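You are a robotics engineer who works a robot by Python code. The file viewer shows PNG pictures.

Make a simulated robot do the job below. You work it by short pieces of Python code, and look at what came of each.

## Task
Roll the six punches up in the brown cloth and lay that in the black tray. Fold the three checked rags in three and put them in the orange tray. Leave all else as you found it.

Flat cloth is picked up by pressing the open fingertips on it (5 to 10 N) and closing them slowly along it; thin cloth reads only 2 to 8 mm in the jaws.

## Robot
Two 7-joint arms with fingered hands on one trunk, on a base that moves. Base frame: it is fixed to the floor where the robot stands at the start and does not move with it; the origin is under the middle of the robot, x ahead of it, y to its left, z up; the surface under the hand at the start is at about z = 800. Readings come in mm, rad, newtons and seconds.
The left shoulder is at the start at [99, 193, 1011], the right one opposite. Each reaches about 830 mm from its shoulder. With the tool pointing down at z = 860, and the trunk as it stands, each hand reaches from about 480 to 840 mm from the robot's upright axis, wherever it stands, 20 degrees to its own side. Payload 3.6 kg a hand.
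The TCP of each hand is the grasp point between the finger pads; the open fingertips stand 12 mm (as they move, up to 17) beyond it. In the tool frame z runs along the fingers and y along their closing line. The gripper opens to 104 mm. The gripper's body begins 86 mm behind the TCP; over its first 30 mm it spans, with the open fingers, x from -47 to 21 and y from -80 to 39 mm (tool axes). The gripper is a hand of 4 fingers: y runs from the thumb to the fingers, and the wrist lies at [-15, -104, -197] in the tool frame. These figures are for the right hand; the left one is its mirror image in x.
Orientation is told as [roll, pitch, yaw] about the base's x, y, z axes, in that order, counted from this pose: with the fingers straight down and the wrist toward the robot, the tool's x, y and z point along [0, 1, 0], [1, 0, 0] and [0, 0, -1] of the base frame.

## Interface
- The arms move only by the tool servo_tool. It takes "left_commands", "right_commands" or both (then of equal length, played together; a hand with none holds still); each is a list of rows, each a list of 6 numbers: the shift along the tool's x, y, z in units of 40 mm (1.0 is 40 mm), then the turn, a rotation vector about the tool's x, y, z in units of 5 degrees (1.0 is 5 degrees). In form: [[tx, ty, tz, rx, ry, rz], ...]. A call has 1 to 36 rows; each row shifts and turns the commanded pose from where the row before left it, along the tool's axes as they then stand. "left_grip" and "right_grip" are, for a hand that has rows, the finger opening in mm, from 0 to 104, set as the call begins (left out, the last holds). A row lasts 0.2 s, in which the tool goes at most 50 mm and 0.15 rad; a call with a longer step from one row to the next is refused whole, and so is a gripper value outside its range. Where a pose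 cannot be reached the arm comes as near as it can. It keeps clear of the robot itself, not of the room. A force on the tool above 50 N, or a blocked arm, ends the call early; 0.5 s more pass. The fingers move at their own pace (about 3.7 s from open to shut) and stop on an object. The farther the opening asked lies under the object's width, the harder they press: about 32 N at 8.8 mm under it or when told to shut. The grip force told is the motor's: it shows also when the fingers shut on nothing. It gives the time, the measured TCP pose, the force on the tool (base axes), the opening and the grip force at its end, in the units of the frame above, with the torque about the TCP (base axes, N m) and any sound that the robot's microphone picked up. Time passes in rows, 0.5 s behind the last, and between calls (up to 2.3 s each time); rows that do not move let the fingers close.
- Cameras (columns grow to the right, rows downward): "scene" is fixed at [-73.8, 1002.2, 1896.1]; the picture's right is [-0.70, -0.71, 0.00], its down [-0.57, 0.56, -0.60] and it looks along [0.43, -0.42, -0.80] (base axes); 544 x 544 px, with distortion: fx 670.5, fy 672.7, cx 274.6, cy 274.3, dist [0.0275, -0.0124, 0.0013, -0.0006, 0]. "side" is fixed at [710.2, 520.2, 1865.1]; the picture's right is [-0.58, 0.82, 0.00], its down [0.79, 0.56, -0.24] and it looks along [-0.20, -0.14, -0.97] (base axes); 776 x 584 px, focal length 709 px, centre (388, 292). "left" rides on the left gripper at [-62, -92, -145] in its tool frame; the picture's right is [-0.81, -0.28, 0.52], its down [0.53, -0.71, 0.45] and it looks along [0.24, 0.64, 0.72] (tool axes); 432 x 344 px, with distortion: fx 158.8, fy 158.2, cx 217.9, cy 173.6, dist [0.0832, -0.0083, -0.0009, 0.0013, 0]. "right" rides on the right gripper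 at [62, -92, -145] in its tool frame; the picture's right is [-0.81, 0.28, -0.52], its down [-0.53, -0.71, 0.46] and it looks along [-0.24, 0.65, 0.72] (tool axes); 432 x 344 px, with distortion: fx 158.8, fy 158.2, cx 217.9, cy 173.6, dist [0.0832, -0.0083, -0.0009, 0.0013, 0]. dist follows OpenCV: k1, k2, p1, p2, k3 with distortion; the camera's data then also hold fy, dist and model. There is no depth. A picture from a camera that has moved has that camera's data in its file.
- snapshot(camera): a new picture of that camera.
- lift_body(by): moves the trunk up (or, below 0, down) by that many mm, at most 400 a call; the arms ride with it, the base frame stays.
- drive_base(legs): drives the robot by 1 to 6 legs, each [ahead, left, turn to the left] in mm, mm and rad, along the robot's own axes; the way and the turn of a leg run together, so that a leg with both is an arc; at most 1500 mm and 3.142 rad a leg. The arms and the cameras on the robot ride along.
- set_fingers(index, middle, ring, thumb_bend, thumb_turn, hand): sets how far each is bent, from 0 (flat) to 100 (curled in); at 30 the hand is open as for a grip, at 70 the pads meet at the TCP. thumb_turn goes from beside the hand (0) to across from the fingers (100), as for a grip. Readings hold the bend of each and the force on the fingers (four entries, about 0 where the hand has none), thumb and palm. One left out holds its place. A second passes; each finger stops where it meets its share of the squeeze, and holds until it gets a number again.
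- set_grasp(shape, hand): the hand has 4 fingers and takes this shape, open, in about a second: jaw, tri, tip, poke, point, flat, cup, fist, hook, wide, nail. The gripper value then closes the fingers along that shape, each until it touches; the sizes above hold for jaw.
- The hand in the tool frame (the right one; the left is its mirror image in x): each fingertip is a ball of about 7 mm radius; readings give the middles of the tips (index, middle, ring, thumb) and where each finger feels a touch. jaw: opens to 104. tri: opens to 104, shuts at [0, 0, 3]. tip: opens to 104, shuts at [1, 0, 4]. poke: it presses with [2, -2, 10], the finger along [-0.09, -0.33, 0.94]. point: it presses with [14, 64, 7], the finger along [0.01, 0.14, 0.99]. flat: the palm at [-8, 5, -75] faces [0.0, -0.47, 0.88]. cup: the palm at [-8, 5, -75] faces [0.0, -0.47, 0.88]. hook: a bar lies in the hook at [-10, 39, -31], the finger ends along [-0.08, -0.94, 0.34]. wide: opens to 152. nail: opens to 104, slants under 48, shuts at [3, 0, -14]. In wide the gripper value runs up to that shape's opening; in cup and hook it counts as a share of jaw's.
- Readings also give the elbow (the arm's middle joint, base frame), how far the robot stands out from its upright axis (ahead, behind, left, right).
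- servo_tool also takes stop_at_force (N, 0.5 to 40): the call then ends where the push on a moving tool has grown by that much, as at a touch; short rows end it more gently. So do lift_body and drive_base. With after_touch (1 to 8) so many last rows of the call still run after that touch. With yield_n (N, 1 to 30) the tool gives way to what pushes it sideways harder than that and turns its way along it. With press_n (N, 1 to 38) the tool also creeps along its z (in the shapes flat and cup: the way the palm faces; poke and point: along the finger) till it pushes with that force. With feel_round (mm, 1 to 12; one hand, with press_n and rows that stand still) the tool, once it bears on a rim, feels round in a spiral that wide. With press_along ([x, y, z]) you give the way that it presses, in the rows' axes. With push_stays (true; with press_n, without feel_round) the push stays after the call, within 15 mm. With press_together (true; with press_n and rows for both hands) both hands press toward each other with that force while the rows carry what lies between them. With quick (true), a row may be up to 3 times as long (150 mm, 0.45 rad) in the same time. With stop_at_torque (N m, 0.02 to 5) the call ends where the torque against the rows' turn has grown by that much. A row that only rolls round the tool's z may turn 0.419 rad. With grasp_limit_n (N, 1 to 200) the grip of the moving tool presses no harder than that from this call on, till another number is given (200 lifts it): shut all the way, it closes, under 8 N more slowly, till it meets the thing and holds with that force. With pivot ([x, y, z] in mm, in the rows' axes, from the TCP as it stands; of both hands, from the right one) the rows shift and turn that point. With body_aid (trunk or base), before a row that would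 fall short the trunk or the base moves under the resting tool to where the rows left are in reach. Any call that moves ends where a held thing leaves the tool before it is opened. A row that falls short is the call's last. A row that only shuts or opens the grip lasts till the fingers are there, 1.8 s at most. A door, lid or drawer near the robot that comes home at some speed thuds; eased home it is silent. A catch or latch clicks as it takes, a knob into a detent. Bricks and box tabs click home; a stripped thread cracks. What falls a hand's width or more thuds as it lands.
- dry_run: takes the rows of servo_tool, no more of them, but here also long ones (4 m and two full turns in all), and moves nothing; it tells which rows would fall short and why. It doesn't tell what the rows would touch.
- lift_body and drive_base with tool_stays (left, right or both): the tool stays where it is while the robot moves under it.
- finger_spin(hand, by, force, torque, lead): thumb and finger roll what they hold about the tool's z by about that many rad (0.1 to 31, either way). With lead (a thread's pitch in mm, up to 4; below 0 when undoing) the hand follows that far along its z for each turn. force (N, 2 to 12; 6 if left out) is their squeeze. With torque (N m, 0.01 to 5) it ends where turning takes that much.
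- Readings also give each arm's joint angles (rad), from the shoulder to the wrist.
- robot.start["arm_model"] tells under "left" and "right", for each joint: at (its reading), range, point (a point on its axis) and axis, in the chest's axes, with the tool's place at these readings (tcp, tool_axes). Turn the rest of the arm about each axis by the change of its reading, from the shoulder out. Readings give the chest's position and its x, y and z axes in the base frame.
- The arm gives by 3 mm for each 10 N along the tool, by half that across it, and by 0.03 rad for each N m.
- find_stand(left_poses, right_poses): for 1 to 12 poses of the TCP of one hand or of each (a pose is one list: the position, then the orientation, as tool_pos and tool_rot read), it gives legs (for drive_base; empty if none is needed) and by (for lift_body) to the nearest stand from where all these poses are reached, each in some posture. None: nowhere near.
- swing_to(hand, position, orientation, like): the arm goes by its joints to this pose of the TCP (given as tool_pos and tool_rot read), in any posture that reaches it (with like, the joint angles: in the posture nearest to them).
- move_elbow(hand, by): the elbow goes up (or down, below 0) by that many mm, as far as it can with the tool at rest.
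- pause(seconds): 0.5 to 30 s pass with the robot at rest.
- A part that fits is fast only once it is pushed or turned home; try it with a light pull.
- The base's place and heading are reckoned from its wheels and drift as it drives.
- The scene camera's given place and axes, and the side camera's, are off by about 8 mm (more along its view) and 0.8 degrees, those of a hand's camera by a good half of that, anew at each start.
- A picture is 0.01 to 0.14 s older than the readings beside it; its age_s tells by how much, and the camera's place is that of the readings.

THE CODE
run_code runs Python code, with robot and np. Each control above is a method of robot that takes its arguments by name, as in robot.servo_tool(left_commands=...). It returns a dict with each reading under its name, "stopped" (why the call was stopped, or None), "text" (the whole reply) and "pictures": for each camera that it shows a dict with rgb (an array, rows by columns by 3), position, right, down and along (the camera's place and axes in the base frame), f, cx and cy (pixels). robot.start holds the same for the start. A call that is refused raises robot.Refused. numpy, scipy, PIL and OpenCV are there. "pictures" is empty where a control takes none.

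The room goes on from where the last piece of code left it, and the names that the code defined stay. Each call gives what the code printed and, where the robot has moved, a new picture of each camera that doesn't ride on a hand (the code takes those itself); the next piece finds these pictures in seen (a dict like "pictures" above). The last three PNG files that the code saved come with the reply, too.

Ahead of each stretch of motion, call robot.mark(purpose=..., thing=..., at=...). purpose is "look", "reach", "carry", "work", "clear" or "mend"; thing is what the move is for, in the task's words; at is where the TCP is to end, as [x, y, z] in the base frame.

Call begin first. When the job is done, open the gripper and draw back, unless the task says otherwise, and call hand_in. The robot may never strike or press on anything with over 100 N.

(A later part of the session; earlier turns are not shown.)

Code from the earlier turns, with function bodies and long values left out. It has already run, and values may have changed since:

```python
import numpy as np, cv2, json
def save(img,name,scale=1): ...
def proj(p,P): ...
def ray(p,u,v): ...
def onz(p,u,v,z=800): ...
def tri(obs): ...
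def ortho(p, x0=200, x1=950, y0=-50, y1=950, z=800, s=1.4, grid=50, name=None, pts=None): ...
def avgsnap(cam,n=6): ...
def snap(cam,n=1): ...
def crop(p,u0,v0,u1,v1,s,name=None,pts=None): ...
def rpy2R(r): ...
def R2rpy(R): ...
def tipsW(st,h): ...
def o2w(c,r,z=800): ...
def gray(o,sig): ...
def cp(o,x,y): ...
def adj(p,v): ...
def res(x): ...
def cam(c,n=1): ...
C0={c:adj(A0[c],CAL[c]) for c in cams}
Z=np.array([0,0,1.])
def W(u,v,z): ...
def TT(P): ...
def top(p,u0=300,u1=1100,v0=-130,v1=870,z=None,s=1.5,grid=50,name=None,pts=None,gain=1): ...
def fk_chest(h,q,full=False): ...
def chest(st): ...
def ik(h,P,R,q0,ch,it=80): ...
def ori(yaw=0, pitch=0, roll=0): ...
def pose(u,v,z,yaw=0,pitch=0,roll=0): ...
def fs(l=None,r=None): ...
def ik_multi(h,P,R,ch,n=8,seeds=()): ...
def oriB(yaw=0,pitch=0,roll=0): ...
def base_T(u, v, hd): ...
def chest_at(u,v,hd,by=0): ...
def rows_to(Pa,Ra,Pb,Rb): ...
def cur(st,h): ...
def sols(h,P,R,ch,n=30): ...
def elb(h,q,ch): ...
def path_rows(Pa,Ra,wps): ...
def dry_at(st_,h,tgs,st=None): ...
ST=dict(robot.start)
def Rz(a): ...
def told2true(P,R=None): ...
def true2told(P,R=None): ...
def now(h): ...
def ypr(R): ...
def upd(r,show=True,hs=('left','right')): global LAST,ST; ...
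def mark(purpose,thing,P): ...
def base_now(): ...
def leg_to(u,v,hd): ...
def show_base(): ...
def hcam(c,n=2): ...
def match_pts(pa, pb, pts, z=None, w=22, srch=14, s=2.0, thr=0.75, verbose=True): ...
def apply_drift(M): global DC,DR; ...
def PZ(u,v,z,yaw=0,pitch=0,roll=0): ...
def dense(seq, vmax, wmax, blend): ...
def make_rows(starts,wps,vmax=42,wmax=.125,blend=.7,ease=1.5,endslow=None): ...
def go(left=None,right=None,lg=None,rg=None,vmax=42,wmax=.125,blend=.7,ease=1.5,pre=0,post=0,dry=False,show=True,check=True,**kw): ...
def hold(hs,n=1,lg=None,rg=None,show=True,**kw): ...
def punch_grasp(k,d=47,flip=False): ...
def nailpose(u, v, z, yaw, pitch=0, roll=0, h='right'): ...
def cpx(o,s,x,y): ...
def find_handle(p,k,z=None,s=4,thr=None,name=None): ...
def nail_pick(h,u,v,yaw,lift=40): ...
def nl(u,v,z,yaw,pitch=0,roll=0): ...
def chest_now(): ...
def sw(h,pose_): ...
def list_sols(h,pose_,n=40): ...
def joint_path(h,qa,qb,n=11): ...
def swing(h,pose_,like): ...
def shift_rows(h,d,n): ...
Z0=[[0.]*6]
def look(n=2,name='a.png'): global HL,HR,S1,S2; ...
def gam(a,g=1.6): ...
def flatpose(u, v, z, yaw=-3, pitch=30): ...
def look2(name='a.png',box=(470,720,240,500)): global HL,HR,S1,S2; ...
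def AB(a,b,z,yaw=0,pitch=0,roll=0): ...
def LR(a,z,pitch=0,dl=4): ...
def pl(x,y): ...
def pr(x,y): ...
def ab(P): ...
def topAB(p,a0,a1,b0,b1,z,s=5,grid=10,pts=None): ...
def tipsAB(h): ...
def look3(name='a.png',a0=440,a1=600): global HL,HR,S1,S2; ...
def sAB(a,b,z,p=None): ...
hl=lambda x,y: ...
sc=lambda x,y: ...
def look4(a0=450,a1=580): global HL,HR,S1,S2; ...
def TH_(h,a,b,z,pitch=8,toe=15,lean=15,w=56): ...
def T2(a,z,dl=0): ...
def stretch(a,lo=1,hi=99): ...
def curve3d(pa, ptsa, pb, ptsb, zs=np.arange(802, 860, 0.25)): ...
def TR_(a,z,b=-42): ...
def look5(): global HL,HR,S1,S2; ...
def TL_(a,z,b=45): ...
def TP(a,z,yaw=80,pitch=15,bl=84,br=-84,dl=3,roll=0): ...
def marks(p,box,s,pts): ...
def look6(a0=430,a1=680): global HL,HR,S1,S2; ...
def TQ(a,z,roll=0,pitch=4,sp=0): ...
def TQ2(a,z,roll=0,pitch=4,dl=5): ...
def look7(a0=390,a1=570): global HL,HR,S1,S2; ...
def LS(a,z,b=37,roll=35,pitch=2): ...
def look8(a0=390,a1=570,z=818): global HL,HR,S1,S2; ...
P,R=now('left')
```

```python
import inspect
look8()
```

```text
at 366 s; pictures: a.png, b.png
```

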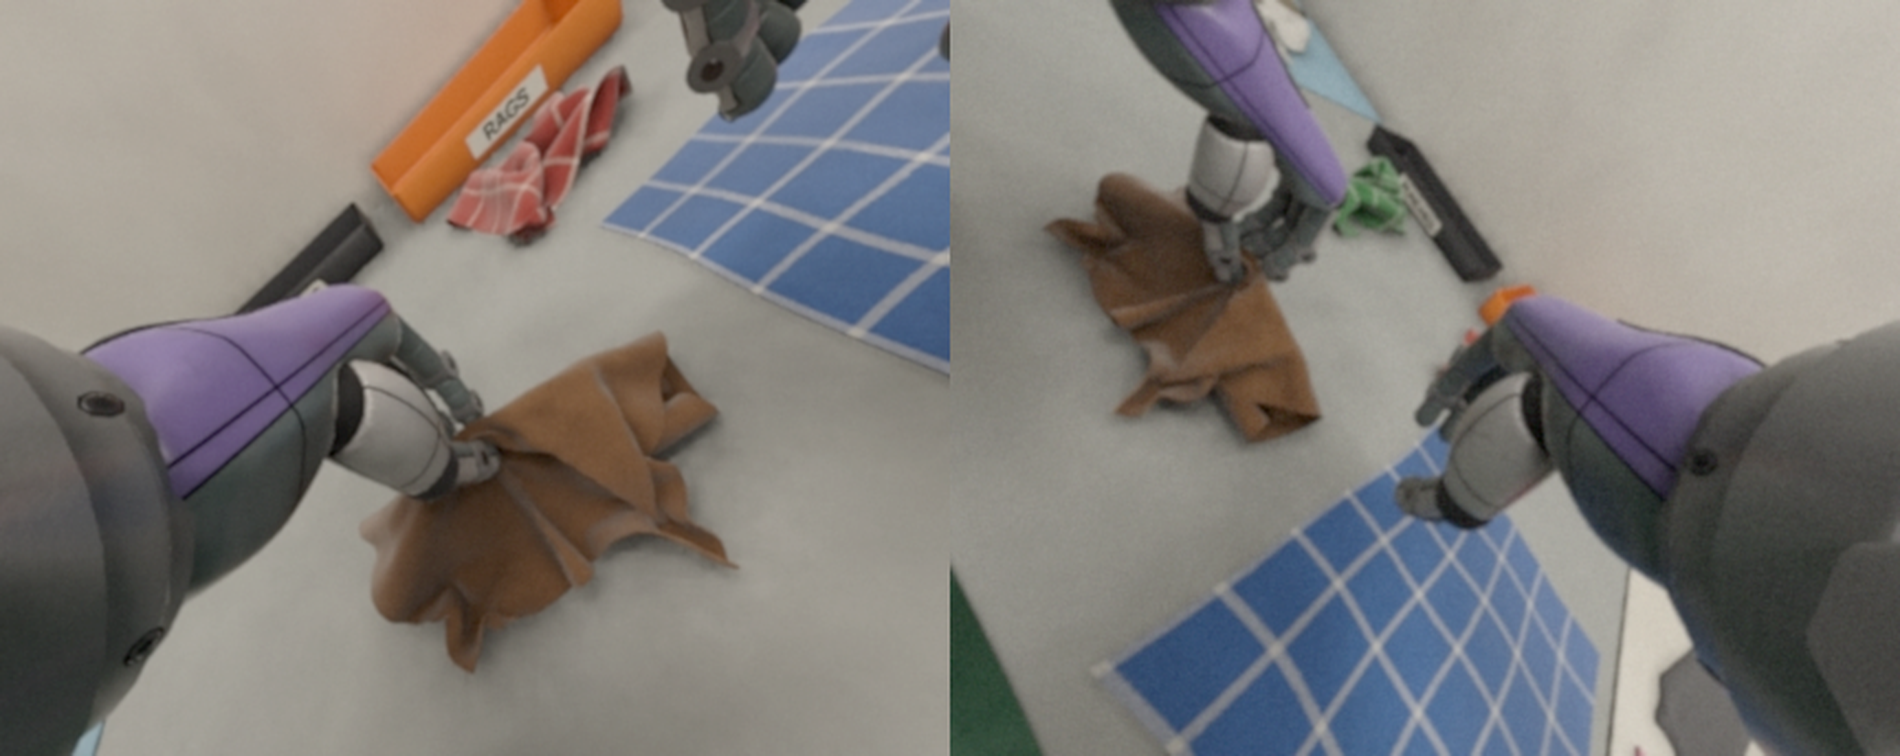

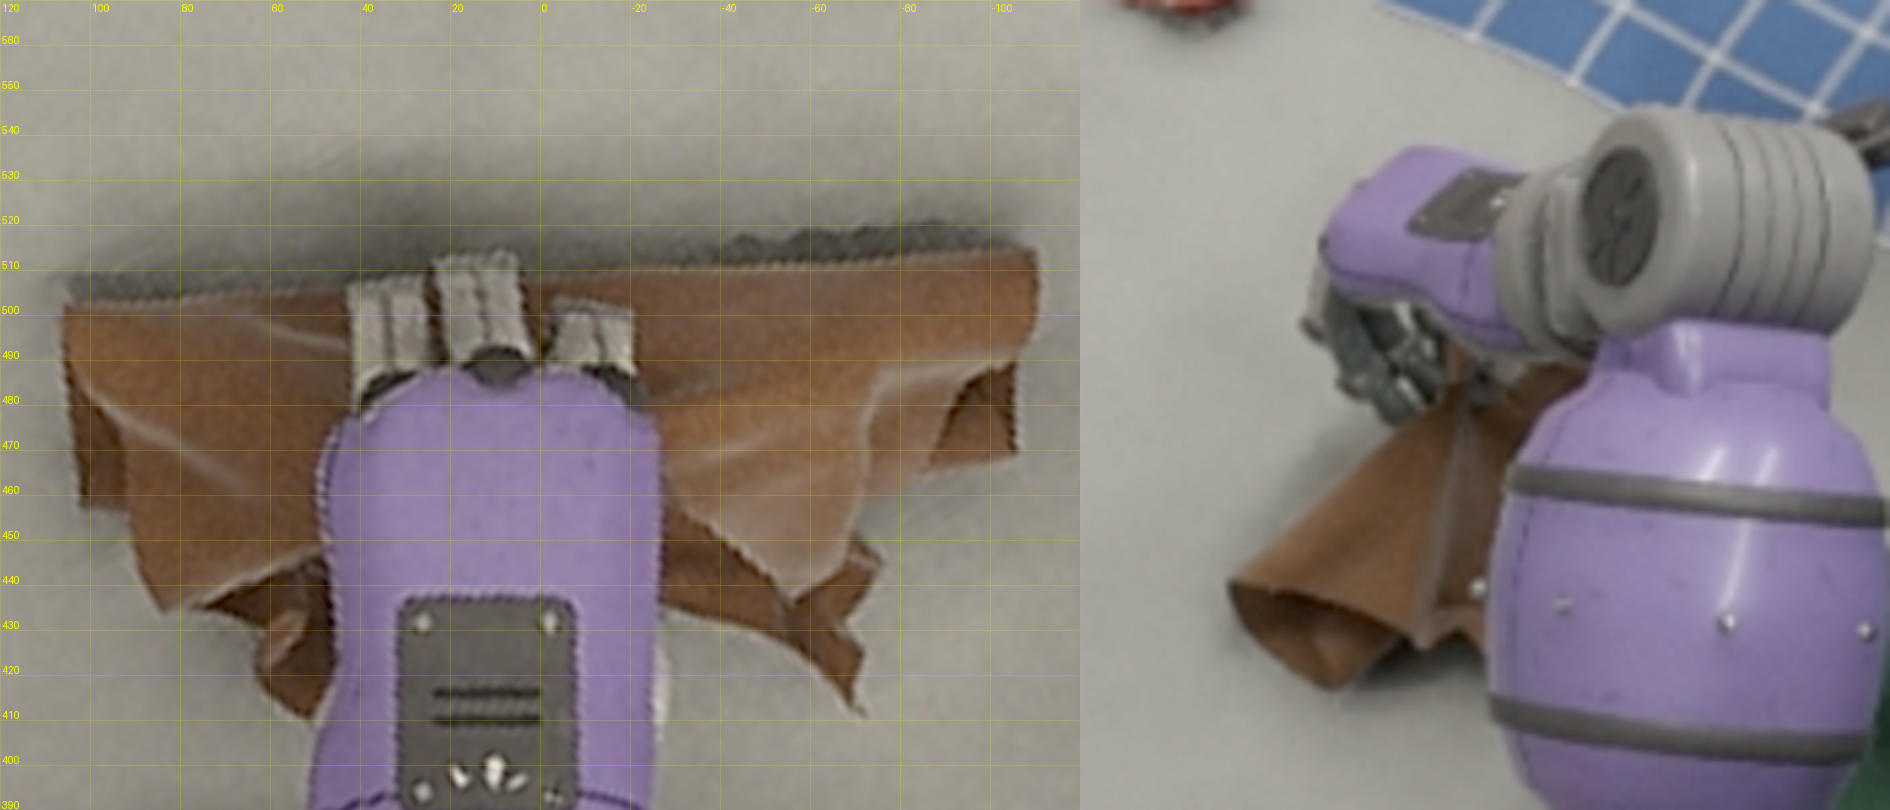

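```python
mark('carry','the rolled brown cloth with the six punches',W(491.4,374.3,866))
r=upd(robot.servo_tool(left_commands=shift_rows('left',Z*9,3)+[[0.]*6]*2),hs=['left'])
print(r['text'][-900:])
look8()
```

```text
t 367.1 stopped: None
  left uvz [491.2 373.9 868.6] ypr [-8.4  1.4 -0. ] w 0.0 g 0.1 F [-0.4 -0.7 -1.2] ff [0.0, 0.0, 0.0, 0.1, 0.0, 0.0] elb [264. 621. 914.] q [0.883, 0.166, -0.853, 2.101, -0.017, -1.751, 0.745]
  extra {'left_mean force': [-0.33, -0.74, -1.09], 'right_mean force': [-0.52, -0.48, -0.06], "left joints allow a turn about the tool's z of": [4.189, -0.873]}
[132.0, 667.0, 914.0]
right_tool_pos: [428.2, 298.0, 914.7]
right_tool_rot: [-0.089, -0.14, 0.724]
right_wrist_force: [-0.7, -0.5, -0.2]
right_mean force: [-0.52, -0.48, -0.06]
right_wrist_torque: [0.05, -0.09, -0.01]
right_gripper_width: 29.4
right_grasp_force: 0.1
right_shape: jaw
right_bend: [58.0, 59.0, 58.0, 58.0, 100.0]
right_finger forces: [0.1, 0.0, 0.0, 0.0, 0.1, 0.0]
right_fingertips: [[5.2, 22.3, 4.1], [-12.0, 22.2, 5.3], [-28.1, 21.8, 1.2], [-0.2, -23.0, 3.3]]
right_joint angles: [1.033, 1.316, -0.876, 2.396, 0.7, -0.906, 0.644]
right_elbow: [200.0, -45.0, 1116.0]
left joints allow a turn about the tool's z of: [4.189, -0.873]
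trunk travel left (down, up): [-422.0, 114.0]
robot x, y, heading: [-32.3, 409.1, 0.2]
stands out: [490.0, 260.0, 300.0, 560.0]
chest position: [16.2, 416.4, 1198.5]
chest axes: [[0.8784, 0.1782, -0.4434], [-0.1988, 0.98, 0.0], [0.4346, 0.0882, 0.8963]]
at 368 s; pictures: scene, side, a.png, b.png
```

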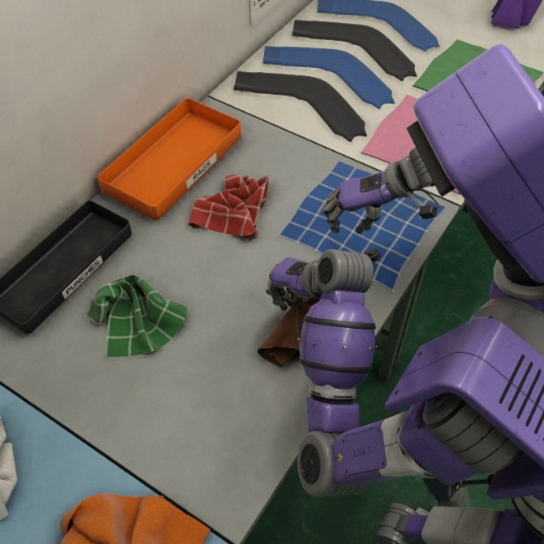

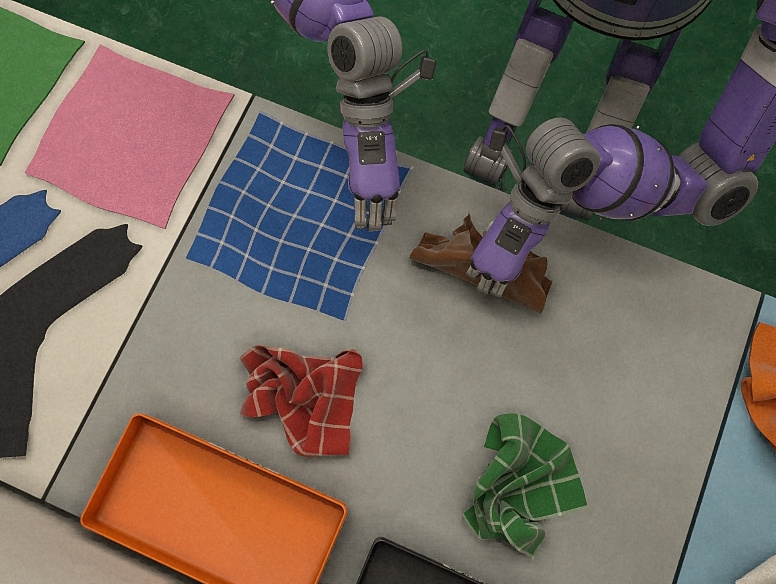

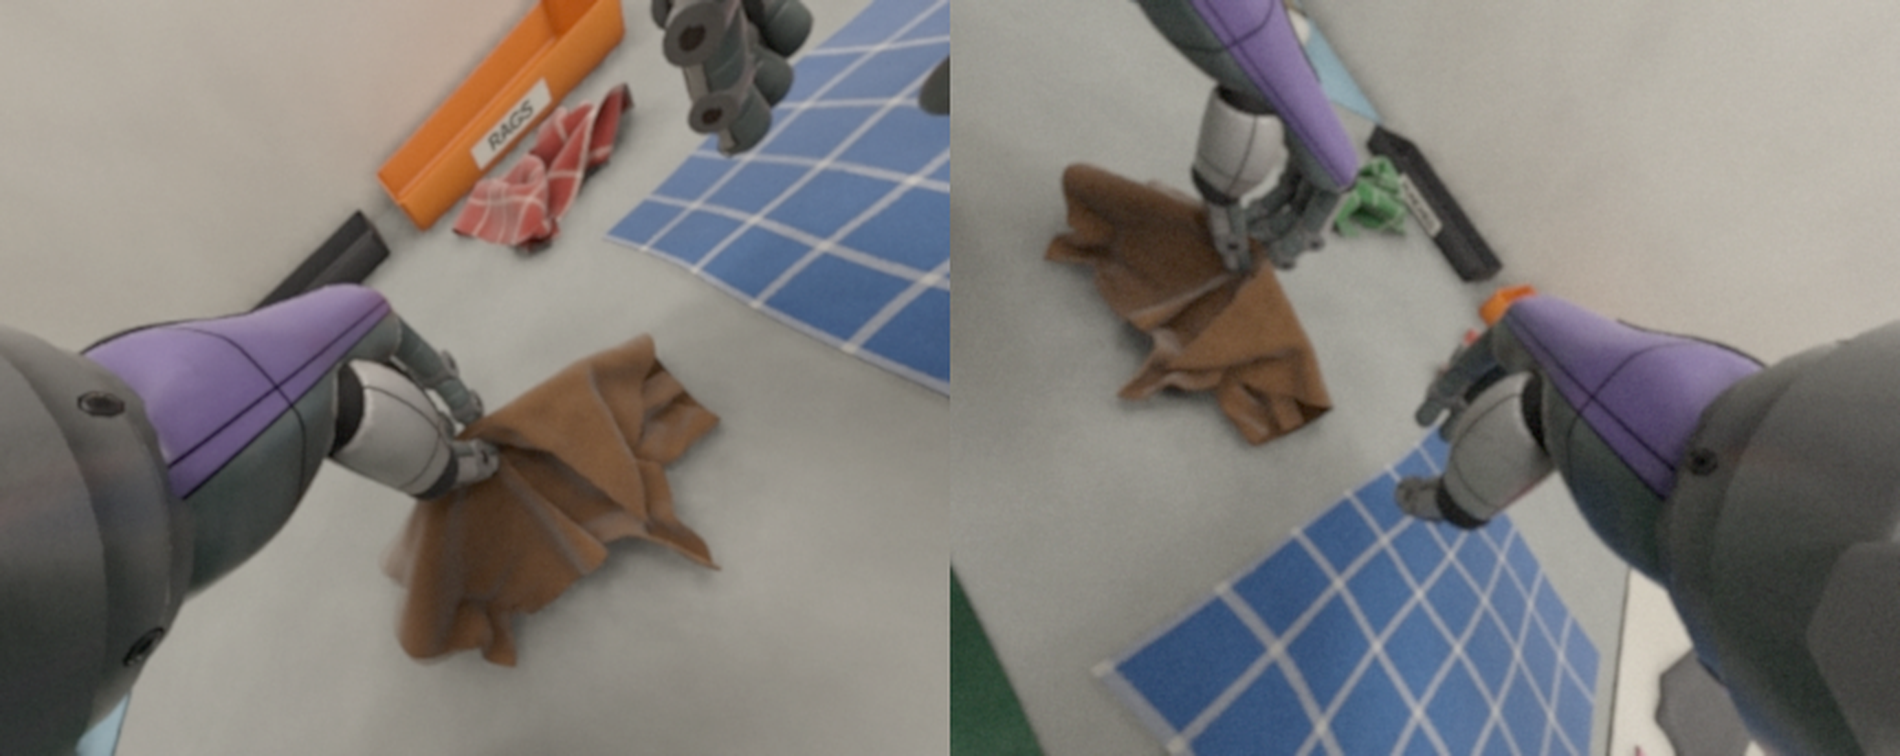

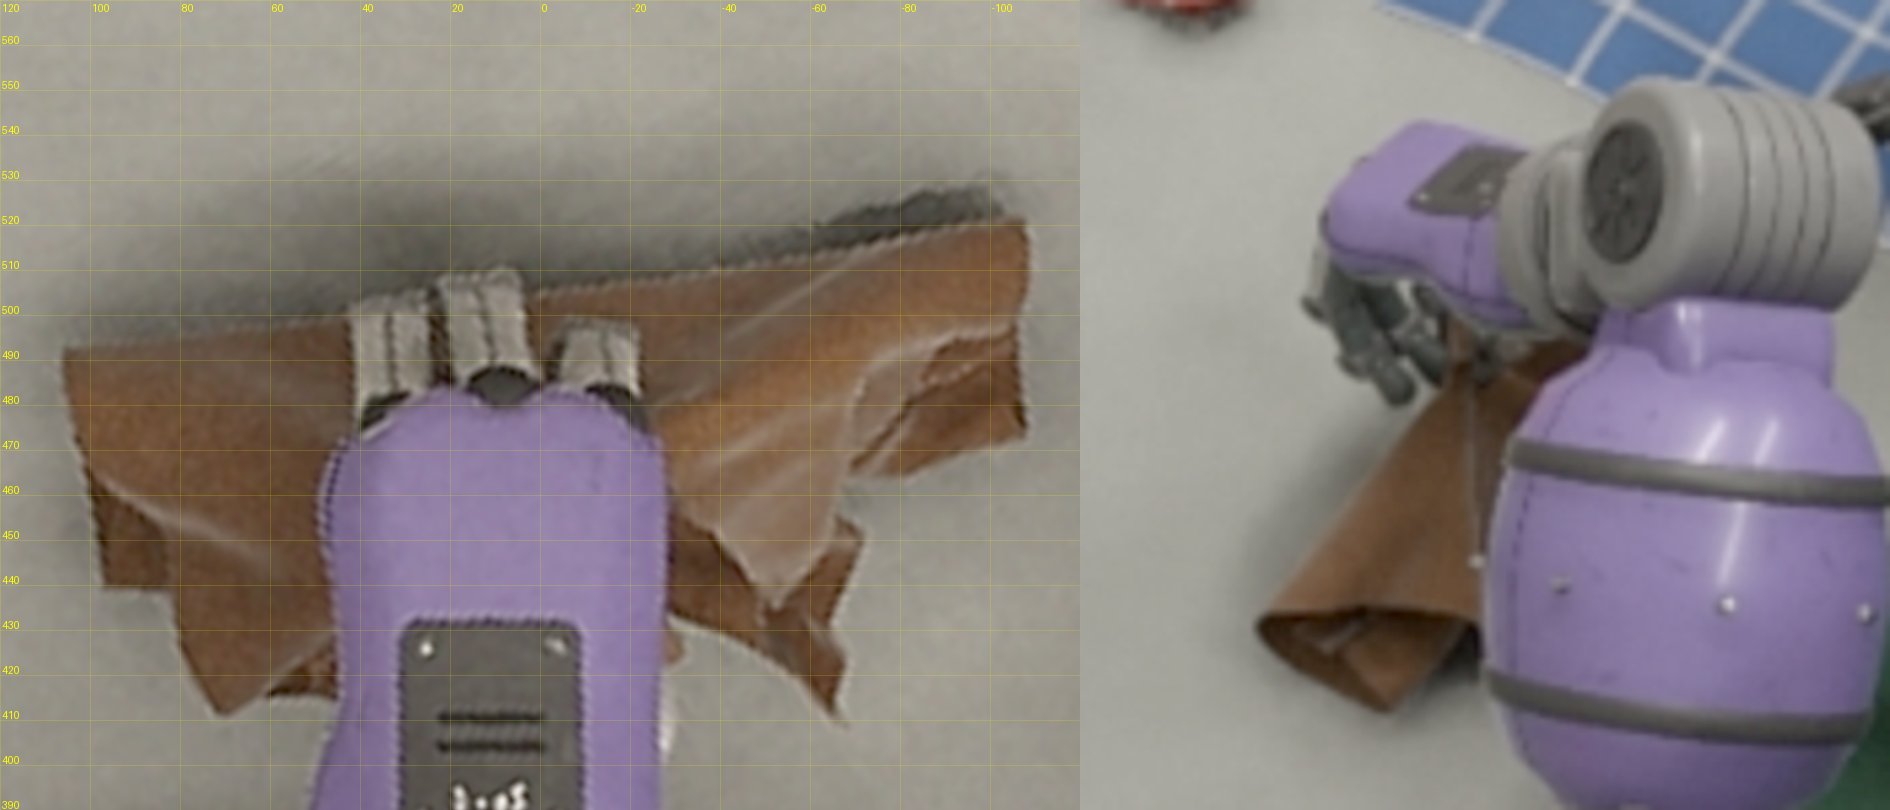

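```python
for k in ['left_bend','left_fingertips','left_finger forces','left_shape','left_gripper_width','left_grasp_force']:
    print(k,ST.get(k))
print([k for k in ST.keys()])
print(LAST['text'][:1200])
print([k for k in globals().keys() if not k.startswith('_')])
HL=hcam('left',6);HR=hcam('right',6)
save(gam(np.hstack([crop(HL,160,140,340,315,5),cv2.resize(crop(HR,30,50,200,215,5),(900,875))]),1.6),'a.png')
top(C0['side'],330,800,150,650,s=2,name='b.png')
```

```text
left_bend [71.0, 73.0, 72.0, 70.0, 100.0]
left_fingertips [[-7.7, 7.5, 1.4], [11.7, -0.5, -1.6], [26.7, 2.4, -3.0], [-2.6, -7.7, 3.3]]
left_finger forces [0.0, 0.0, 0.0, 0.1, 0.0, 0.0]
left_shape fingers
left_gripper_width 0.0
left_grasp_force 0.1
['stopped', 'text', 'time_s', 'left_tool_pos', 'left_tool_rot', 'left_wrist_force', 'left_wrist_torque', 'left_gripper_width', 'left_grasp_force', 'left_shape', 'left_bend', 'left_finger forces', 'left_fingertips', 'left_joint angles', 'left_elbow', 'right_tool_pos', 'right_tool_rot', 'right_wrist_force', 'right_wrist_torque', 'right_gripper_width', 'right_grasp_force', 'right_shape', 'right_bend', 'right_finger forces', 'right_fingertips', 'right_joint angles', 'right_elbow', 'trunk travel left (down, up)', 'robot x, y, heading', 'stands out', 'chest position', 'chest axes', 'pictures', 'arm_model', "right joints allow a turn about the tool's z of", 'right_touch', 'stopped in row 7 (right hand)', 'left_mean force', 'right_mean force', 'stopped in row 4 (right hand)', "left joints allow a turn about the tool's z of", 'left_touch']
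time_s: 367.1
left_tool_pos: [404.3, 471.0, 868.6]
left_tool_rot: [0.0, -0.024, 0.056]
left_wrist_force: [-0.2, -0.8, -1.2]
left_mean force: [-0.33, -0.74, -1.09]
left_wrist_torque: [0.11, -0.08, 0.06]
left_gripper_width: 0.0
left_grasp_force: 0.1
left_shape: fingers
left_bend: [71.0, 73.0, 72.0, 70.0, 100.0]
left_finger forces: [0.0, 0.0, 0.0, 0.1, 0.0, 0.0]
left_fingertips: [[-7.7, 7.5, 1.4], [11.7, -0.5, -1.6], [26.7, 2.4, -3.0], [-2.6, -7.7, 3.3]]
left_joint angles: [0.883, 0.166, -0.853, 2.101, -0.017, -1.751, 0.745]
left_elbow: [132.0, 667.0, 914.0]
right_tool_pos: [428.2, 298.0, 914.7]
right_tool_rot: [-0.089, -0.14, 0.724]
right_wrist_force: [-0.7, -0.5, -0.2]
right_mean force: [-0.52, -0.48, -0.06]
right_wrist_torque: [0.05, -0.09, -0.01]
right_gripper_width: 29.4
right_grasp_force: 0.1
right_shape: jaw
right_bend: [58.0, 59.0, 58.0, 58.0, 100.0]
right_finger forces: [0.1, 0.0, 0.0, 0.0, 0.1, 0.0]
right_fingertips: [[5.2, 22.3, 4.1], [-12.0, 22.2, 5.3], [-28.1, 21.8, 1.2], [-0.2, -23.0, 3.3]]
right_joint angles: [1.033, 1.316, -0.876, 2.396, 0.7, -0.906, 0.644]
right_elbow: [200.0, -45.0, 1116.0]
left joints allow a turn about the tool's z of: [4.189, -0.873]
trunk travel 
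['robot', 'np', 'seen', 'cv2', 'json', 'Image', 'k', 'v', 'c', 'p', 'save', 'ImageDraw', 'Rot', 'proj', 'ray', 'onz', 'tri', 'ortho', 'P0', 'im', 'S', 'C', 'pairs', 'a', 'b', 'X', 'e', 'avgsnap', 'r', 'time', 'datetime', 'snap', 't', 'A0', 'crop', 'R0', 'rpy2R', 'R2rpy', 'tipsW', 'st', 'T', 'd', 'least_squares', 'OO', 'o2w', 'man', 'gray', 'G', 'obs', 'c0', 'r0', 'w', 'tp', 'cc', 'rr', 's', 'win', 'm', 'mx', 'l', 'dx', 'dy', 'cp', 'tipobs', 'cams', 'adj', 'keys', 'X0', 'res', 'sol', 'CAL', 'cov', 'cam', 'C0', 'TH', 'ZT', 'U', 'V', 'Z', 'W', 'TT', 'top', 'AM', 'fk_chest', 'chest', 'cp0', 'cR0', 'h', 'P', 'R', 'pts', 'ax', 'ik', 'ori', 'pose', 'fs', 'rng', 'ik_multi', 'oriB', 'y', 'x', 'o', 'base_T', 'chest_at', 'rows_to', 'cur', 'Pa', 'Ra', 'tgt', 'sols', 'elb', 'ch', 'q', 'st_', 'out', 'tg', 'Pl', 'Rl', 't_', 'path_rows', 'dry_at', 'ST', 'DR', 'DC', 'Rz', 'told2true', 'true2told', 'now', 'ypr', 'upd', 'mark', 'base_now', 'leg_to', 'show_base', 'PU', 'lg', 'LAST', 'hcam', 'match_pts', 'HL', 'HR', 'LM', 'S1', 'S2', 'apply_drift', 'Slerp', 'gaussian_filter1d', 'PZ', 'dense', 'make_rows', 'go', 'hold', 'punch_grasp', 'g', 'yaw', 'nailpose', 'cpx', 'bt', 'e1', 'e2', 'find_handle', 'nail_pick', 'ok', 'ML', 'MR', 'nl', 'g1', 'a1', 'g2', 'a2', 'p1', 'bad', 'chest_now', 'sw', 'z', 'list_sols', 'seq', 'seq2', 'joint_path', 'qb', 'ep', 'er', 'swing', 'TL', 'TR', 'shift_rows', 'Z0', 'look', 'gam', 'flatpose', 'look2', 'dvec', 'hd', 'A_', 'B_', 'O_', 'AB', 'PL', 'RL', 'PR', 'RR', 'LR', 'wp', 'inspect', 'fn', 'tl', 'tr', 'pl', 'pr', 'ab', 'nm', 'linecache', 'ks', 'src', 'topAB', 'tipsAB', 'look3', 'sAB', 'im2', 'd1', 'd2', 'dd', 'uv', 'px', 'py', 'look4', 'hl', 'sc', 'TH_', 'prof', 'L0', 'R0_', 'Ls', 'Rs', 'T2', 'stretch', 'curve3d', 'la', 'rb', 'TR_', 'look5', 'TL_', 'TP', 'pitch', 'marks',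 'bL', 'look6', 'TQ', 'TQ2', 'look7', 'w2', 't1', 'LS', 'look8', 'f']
at 368 s; pictures: a.png, b.png
```

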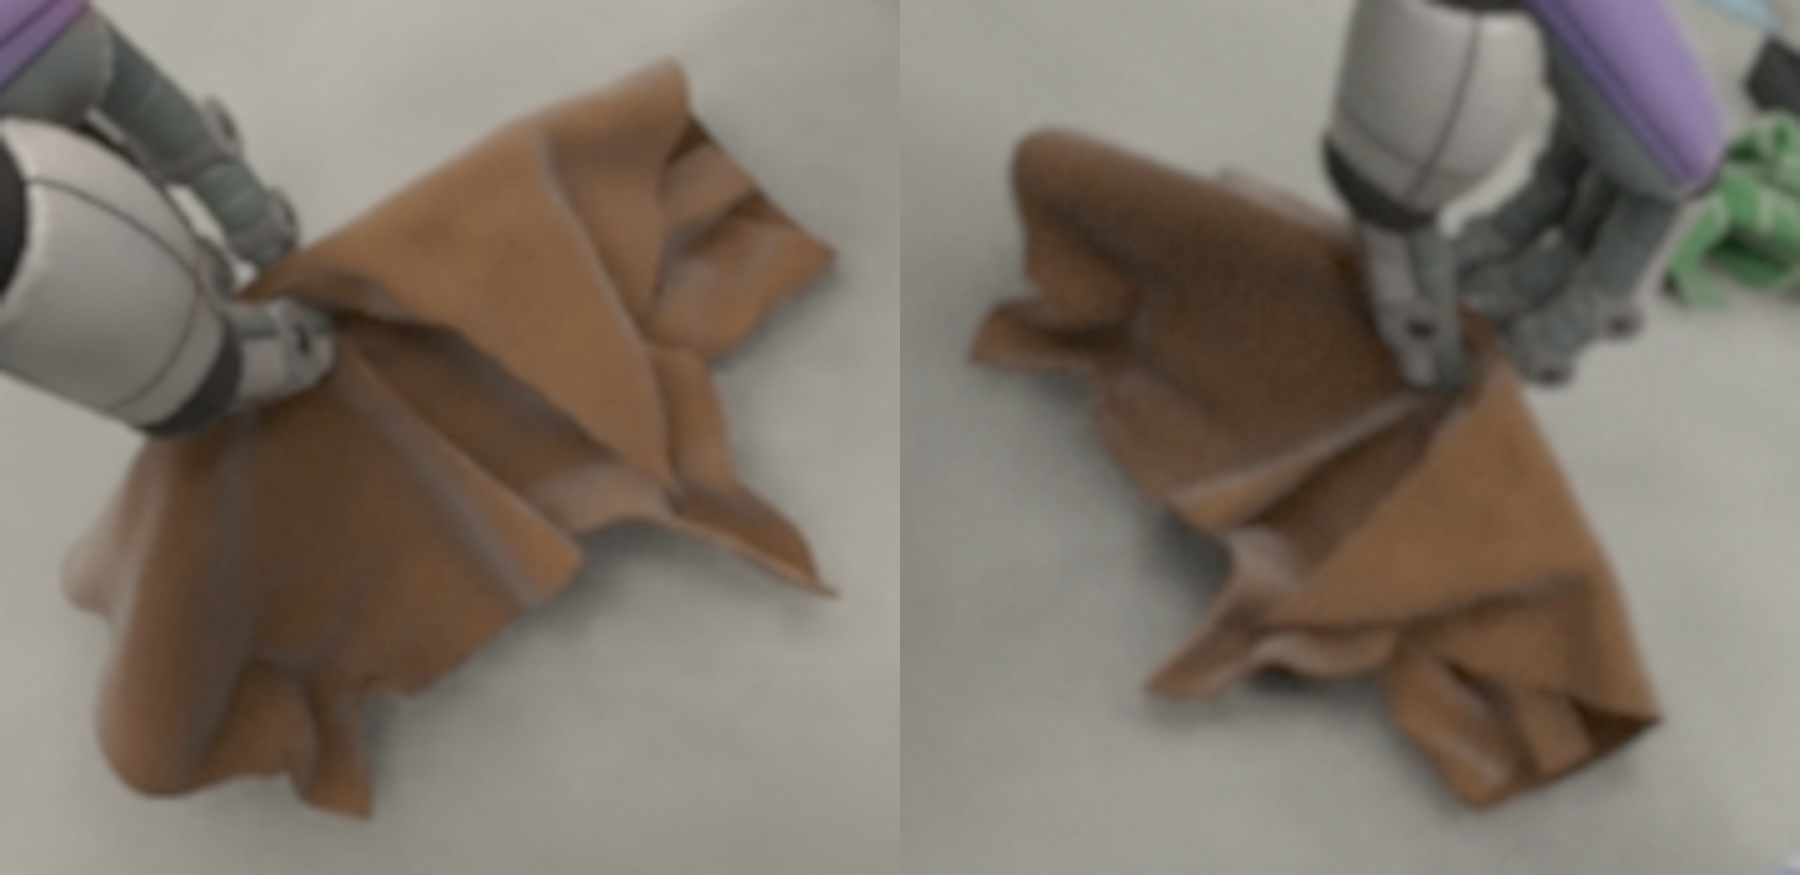

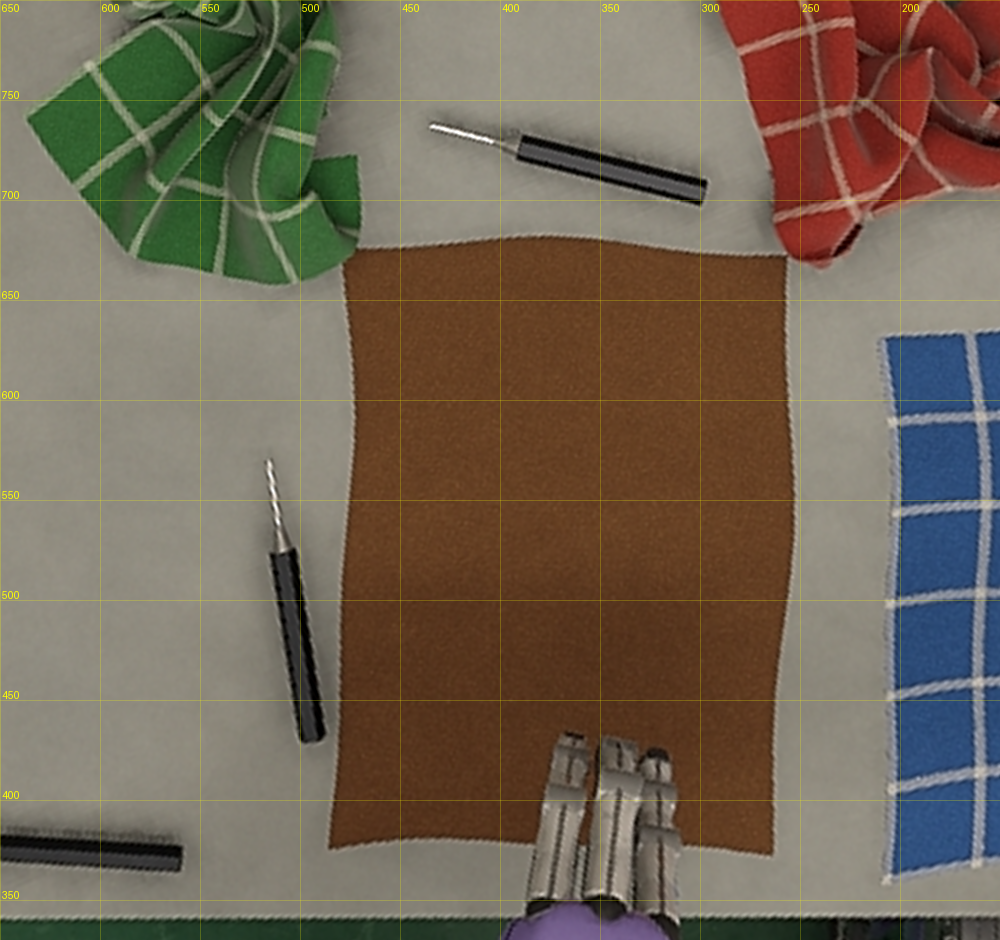

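```python
import linecache,os
ks=[k for k in linecache.cache.keys() if not k.endswith('.py')]
print(len(ks),ks[:5],ks[-3:])
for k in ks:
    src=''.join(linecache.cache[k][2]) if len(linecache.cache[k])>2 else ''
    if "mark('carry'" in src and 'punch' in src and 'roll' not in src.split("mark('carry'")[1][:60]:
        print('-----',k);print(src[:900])
print(os.listdir('.'))
```

```text
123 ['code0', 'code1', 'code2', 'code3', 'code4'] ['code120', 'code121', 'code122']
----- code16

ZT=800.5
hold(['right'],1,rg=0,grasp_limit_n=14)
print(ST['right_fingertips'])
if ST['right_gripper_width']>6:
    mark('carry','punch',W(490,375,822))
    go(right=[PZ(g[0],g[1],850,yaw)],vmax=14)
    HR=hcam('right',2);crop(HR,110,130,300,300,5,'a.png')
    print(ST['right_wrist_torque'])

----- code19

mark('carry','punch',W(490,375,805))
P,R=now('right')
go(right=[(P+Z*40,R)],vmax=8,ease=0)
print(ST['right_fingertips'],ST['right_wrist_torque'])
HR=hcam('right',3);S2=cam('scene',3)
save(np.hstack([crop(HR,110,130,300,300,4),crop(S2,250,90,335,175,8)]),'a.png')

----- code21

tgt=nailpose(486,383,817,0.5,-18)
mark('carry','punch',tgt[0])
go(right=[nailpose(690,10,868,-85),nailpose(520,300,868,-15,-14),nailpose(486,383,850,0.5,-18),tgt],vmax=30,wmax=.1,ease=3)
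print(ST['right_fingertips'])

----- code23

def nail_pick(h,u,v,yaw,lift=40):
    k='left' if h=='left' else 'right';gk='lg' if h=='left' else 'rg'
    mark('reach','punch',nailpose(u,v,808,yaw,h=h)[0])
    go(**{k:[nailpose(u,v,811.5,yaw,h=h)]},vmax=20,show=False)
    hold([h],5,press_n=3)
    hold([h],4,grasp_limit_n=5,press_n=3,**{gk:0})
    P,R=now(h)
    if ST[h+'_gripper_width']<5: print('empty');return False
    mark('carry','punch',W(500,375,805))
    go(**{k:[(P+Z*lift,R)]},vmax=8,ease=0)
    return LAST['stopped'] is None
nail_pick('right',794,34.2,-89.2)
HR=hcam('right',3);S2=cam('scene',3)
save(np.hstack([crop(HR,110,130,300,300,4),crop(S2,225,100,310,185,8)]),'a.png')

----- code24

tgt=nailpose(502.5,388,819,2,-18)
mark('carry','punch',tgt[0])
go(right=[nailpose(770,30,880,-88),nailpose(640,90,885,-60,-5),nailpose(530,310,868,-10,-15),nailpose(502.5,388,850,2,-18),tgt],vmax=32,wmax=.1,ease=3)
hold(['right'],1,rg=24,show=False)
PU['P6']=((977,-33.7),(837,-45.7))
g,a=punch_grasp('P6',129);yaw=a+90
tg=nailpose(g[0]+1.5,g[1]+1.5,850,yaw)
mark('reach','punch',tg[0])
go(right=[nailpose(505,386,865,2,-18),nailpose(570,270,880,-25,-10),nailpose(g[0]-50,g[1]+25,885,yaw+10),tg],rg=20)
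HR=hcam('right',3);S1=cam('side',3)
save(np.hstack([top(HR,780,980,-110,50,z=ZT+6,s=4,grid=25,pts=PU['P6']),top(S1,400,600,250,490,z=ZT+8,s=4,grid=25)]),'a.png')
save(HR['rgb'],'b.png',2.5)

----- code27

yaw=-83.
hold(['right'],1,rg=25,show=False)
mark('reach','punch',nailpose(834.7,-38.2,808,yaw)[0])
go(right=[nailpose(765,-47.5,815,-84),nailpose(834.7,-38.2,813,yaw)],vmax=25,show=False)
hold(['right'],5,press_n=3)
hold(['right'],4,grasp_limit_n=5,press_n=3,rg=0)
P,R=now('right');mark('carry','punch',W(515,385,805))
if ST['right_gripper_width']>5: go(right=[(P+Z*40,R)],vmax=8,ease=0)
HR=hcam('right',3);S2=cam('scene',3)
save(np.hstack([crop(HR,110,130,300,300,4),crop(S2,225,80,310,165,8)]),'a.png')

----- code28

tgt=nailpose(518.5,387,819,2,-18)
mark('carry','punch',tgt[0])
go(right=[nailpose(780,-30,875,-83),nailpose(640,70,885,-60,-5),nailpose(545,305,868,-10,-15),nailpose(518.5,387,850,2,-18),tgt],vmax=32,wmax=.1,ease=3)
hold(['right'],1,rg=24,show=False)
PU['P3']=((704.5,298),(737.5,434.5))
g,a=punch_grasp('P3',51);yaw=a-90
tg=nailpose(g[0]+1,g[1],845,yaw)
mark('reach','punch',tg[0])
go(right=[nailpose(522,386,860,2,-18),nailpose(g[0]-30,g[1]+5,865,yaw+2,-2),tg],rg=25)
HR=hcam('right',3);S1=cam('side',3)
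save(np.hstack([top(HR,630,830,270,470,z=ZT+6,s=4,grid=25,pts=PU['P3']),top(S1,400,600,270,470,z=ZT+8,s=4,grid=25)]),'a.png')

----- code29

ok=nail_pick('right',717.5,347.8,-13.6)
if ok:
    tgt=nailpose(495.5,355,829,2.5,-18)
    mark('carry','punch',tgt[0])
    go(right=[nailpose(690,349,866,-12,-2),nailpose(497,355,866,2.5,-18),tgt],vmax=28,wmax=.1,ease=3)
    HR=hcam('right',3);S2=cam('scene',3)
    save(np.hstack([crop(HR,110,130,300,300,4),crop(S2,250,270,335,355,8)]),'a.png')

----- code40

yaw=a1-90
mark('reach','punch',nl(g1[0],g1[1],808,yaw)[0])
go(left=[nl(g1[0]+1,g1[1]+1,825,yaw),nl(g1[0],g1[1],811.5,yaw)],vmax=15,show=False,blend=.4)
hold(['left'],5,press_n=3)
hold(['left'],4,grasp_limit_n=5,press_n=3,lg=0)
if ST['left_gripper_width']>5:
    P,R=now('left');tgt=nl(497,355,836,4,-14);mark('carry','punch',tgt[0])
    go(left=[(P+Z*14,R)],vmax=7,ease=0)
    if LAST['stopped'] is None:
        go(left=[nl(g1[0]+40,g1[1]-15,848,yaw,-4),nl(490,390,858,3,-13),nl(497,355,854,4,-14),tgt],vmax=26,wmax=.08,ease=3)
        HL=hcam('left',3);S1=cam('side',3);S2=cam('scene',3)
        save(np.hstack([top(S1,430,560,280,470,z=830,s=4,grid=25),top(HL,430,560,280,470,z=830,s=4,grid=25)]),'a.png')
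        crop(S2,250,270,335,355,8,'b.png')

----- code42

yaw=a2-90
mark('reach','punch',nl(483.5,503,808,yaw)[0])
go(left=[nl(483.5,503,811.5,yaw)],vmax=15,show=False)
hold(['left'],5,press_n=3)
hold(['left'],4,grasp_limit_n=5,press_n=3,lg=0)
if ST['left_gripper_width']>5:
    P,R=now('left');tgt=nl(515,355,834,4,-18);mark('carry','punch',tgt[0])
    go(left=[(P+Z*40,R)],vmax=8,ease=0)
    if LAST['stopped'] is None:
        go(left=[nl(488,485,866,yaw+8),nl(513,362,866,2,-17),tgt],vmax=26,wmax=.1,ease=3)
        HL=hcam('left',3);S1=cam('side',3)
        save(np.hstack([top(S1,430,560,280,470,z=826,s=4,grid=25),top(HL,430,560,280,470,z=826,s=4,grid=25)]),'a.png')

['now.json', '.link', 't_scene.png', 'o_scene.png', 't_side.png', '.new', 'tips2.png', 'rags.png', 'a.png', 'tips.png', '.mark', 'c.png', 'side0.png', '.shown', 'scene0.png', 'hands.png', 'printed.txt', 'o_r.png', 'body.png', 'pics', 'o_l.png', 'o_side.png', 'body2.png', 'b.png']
at 368 s; pictures: none, as the robot has not moved
```

```python
print(ab(now('left')[0]))
mark('mend','the outer layer of the brown cloth',AB(467,1,840)[0])
go(left=[AB(476,1,858,0,1),AB(467,1,840,0,1)],vmax=12)
hold(['left'],2,lg=27)
TLh=AB(455,92,880,6,2);TRh=AB(478,-92,880,6,2)
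mark('reach','the two ends of the rolled brown cloth',TLh[0])
print(go(left=[AB(465,10,872,1,1),TLh],right=[TRh],rg=27,vmax=25,dry=True))
go(left=[AB(465,10,872,1,1),TLh],right=[TRh],rg=27,vmax=25)
look8()
```

```text
[4.909e+02 8.000e-01 8.686e+02]
t 369.0 stopped: None
  left uvz [467.9 377.3 838.5] ypr [-8.4  1.4 -0. ] w 0.0 g 0.1 F [ 0.1 -0.7  0.3] ff [0.0, 0.1, 0.1, 0.0, 0.0, 0.0] elb [240. 637. 904.] q [0.805, 0.22, -0.911, 2.131, -0.068, -1.691, 0.796]
  extra {"left joints allow a turn about the tool's z of": [4.363, -1.047]}
t 370.1 stopped: None
  left uvz [467.5 377.3 838.6] ypr [-8.4  1.3 -0. ] w 28.3 g 0.1 F [-0.4 -0.7  0.2] ff [0.0, 0.0, 0.0, 0.0, 0.1, 0.1] elb [240. 637. 904.] q [0.803, 0.22, -0.911, 2.131, -0.068, -1.691, 0.796]
  extra {'left_mean force': [-0.17, -0.77, 0.35], 'right_mean force': [-0.49, -0.49, -0.08], "left joints allow a turn about the tool's z of": [4.363, -1.047]}
Traceback (most recent call last):
  File "code14", line 39, in go
    rows=make_rows({h:now(h) for h in wps},wps,vmax,wmax,blend,ease)
  File "code14", line 22, in make_rows
    seq=[[starts[h]]+list(wps[h]) for h in wps];S=dense(seq,vmax,wmax,blend);Lt=S[-1]
                                                  ~~~~~^^^^^^^^^^^^^^^^^^^^^
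  File "code14", line 19, in dense
    L.append(max(1e-3,max(max(np.linalg.norm(s[i+1][0]-s[i][0])/vmax,Rot.from_matrix(s[i][1].T@s[i+1][1]).magnitude()/wmax) for s in seq)))
                      ~~~^^^^^^^^^^^^^^^^^^^^^^^^^^^^^^^^^^^^^^^^^^^^^^^^^^^^^^^^^^^^^^^^^^^^^^^^^^^^^^^^^^^^^^^^^^^^^^^^^^^^^^^^^^^^^^^^
  File "code14", line 19, in <genexpr>
    L.append(max(1e-3,max(max(np.linalg.norm(s[i+1][0]-s[i][0])/vmax,Rot.from_matrix(s[i][1].T@s[i+1][1]).magnitude()/wmax) for s in seq)))
                                             ~^^^^^
IndexError: list index out of range
at 370 s; pictures: scene, side
```

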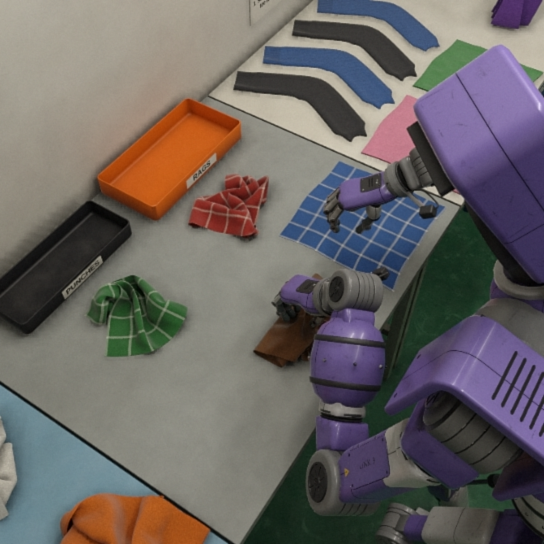

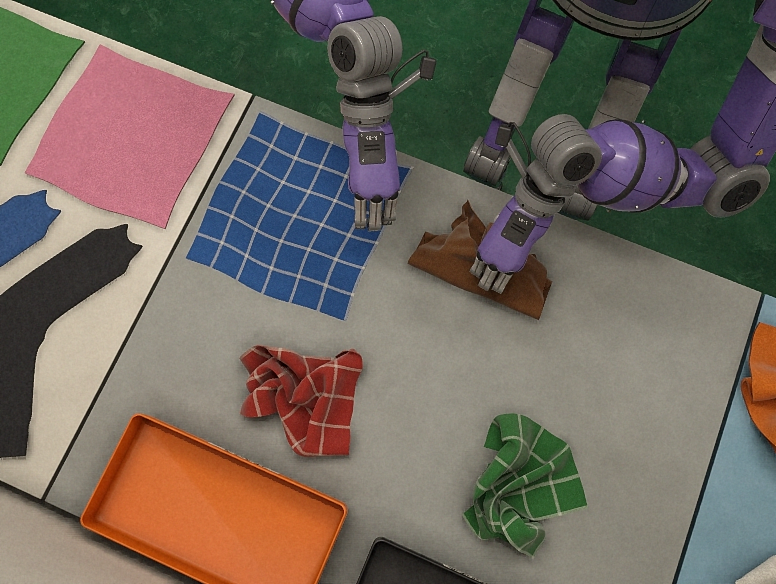

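```python
look8(390,570,812)
```

```text
at 370 s; pictures: a.png, b.png
```

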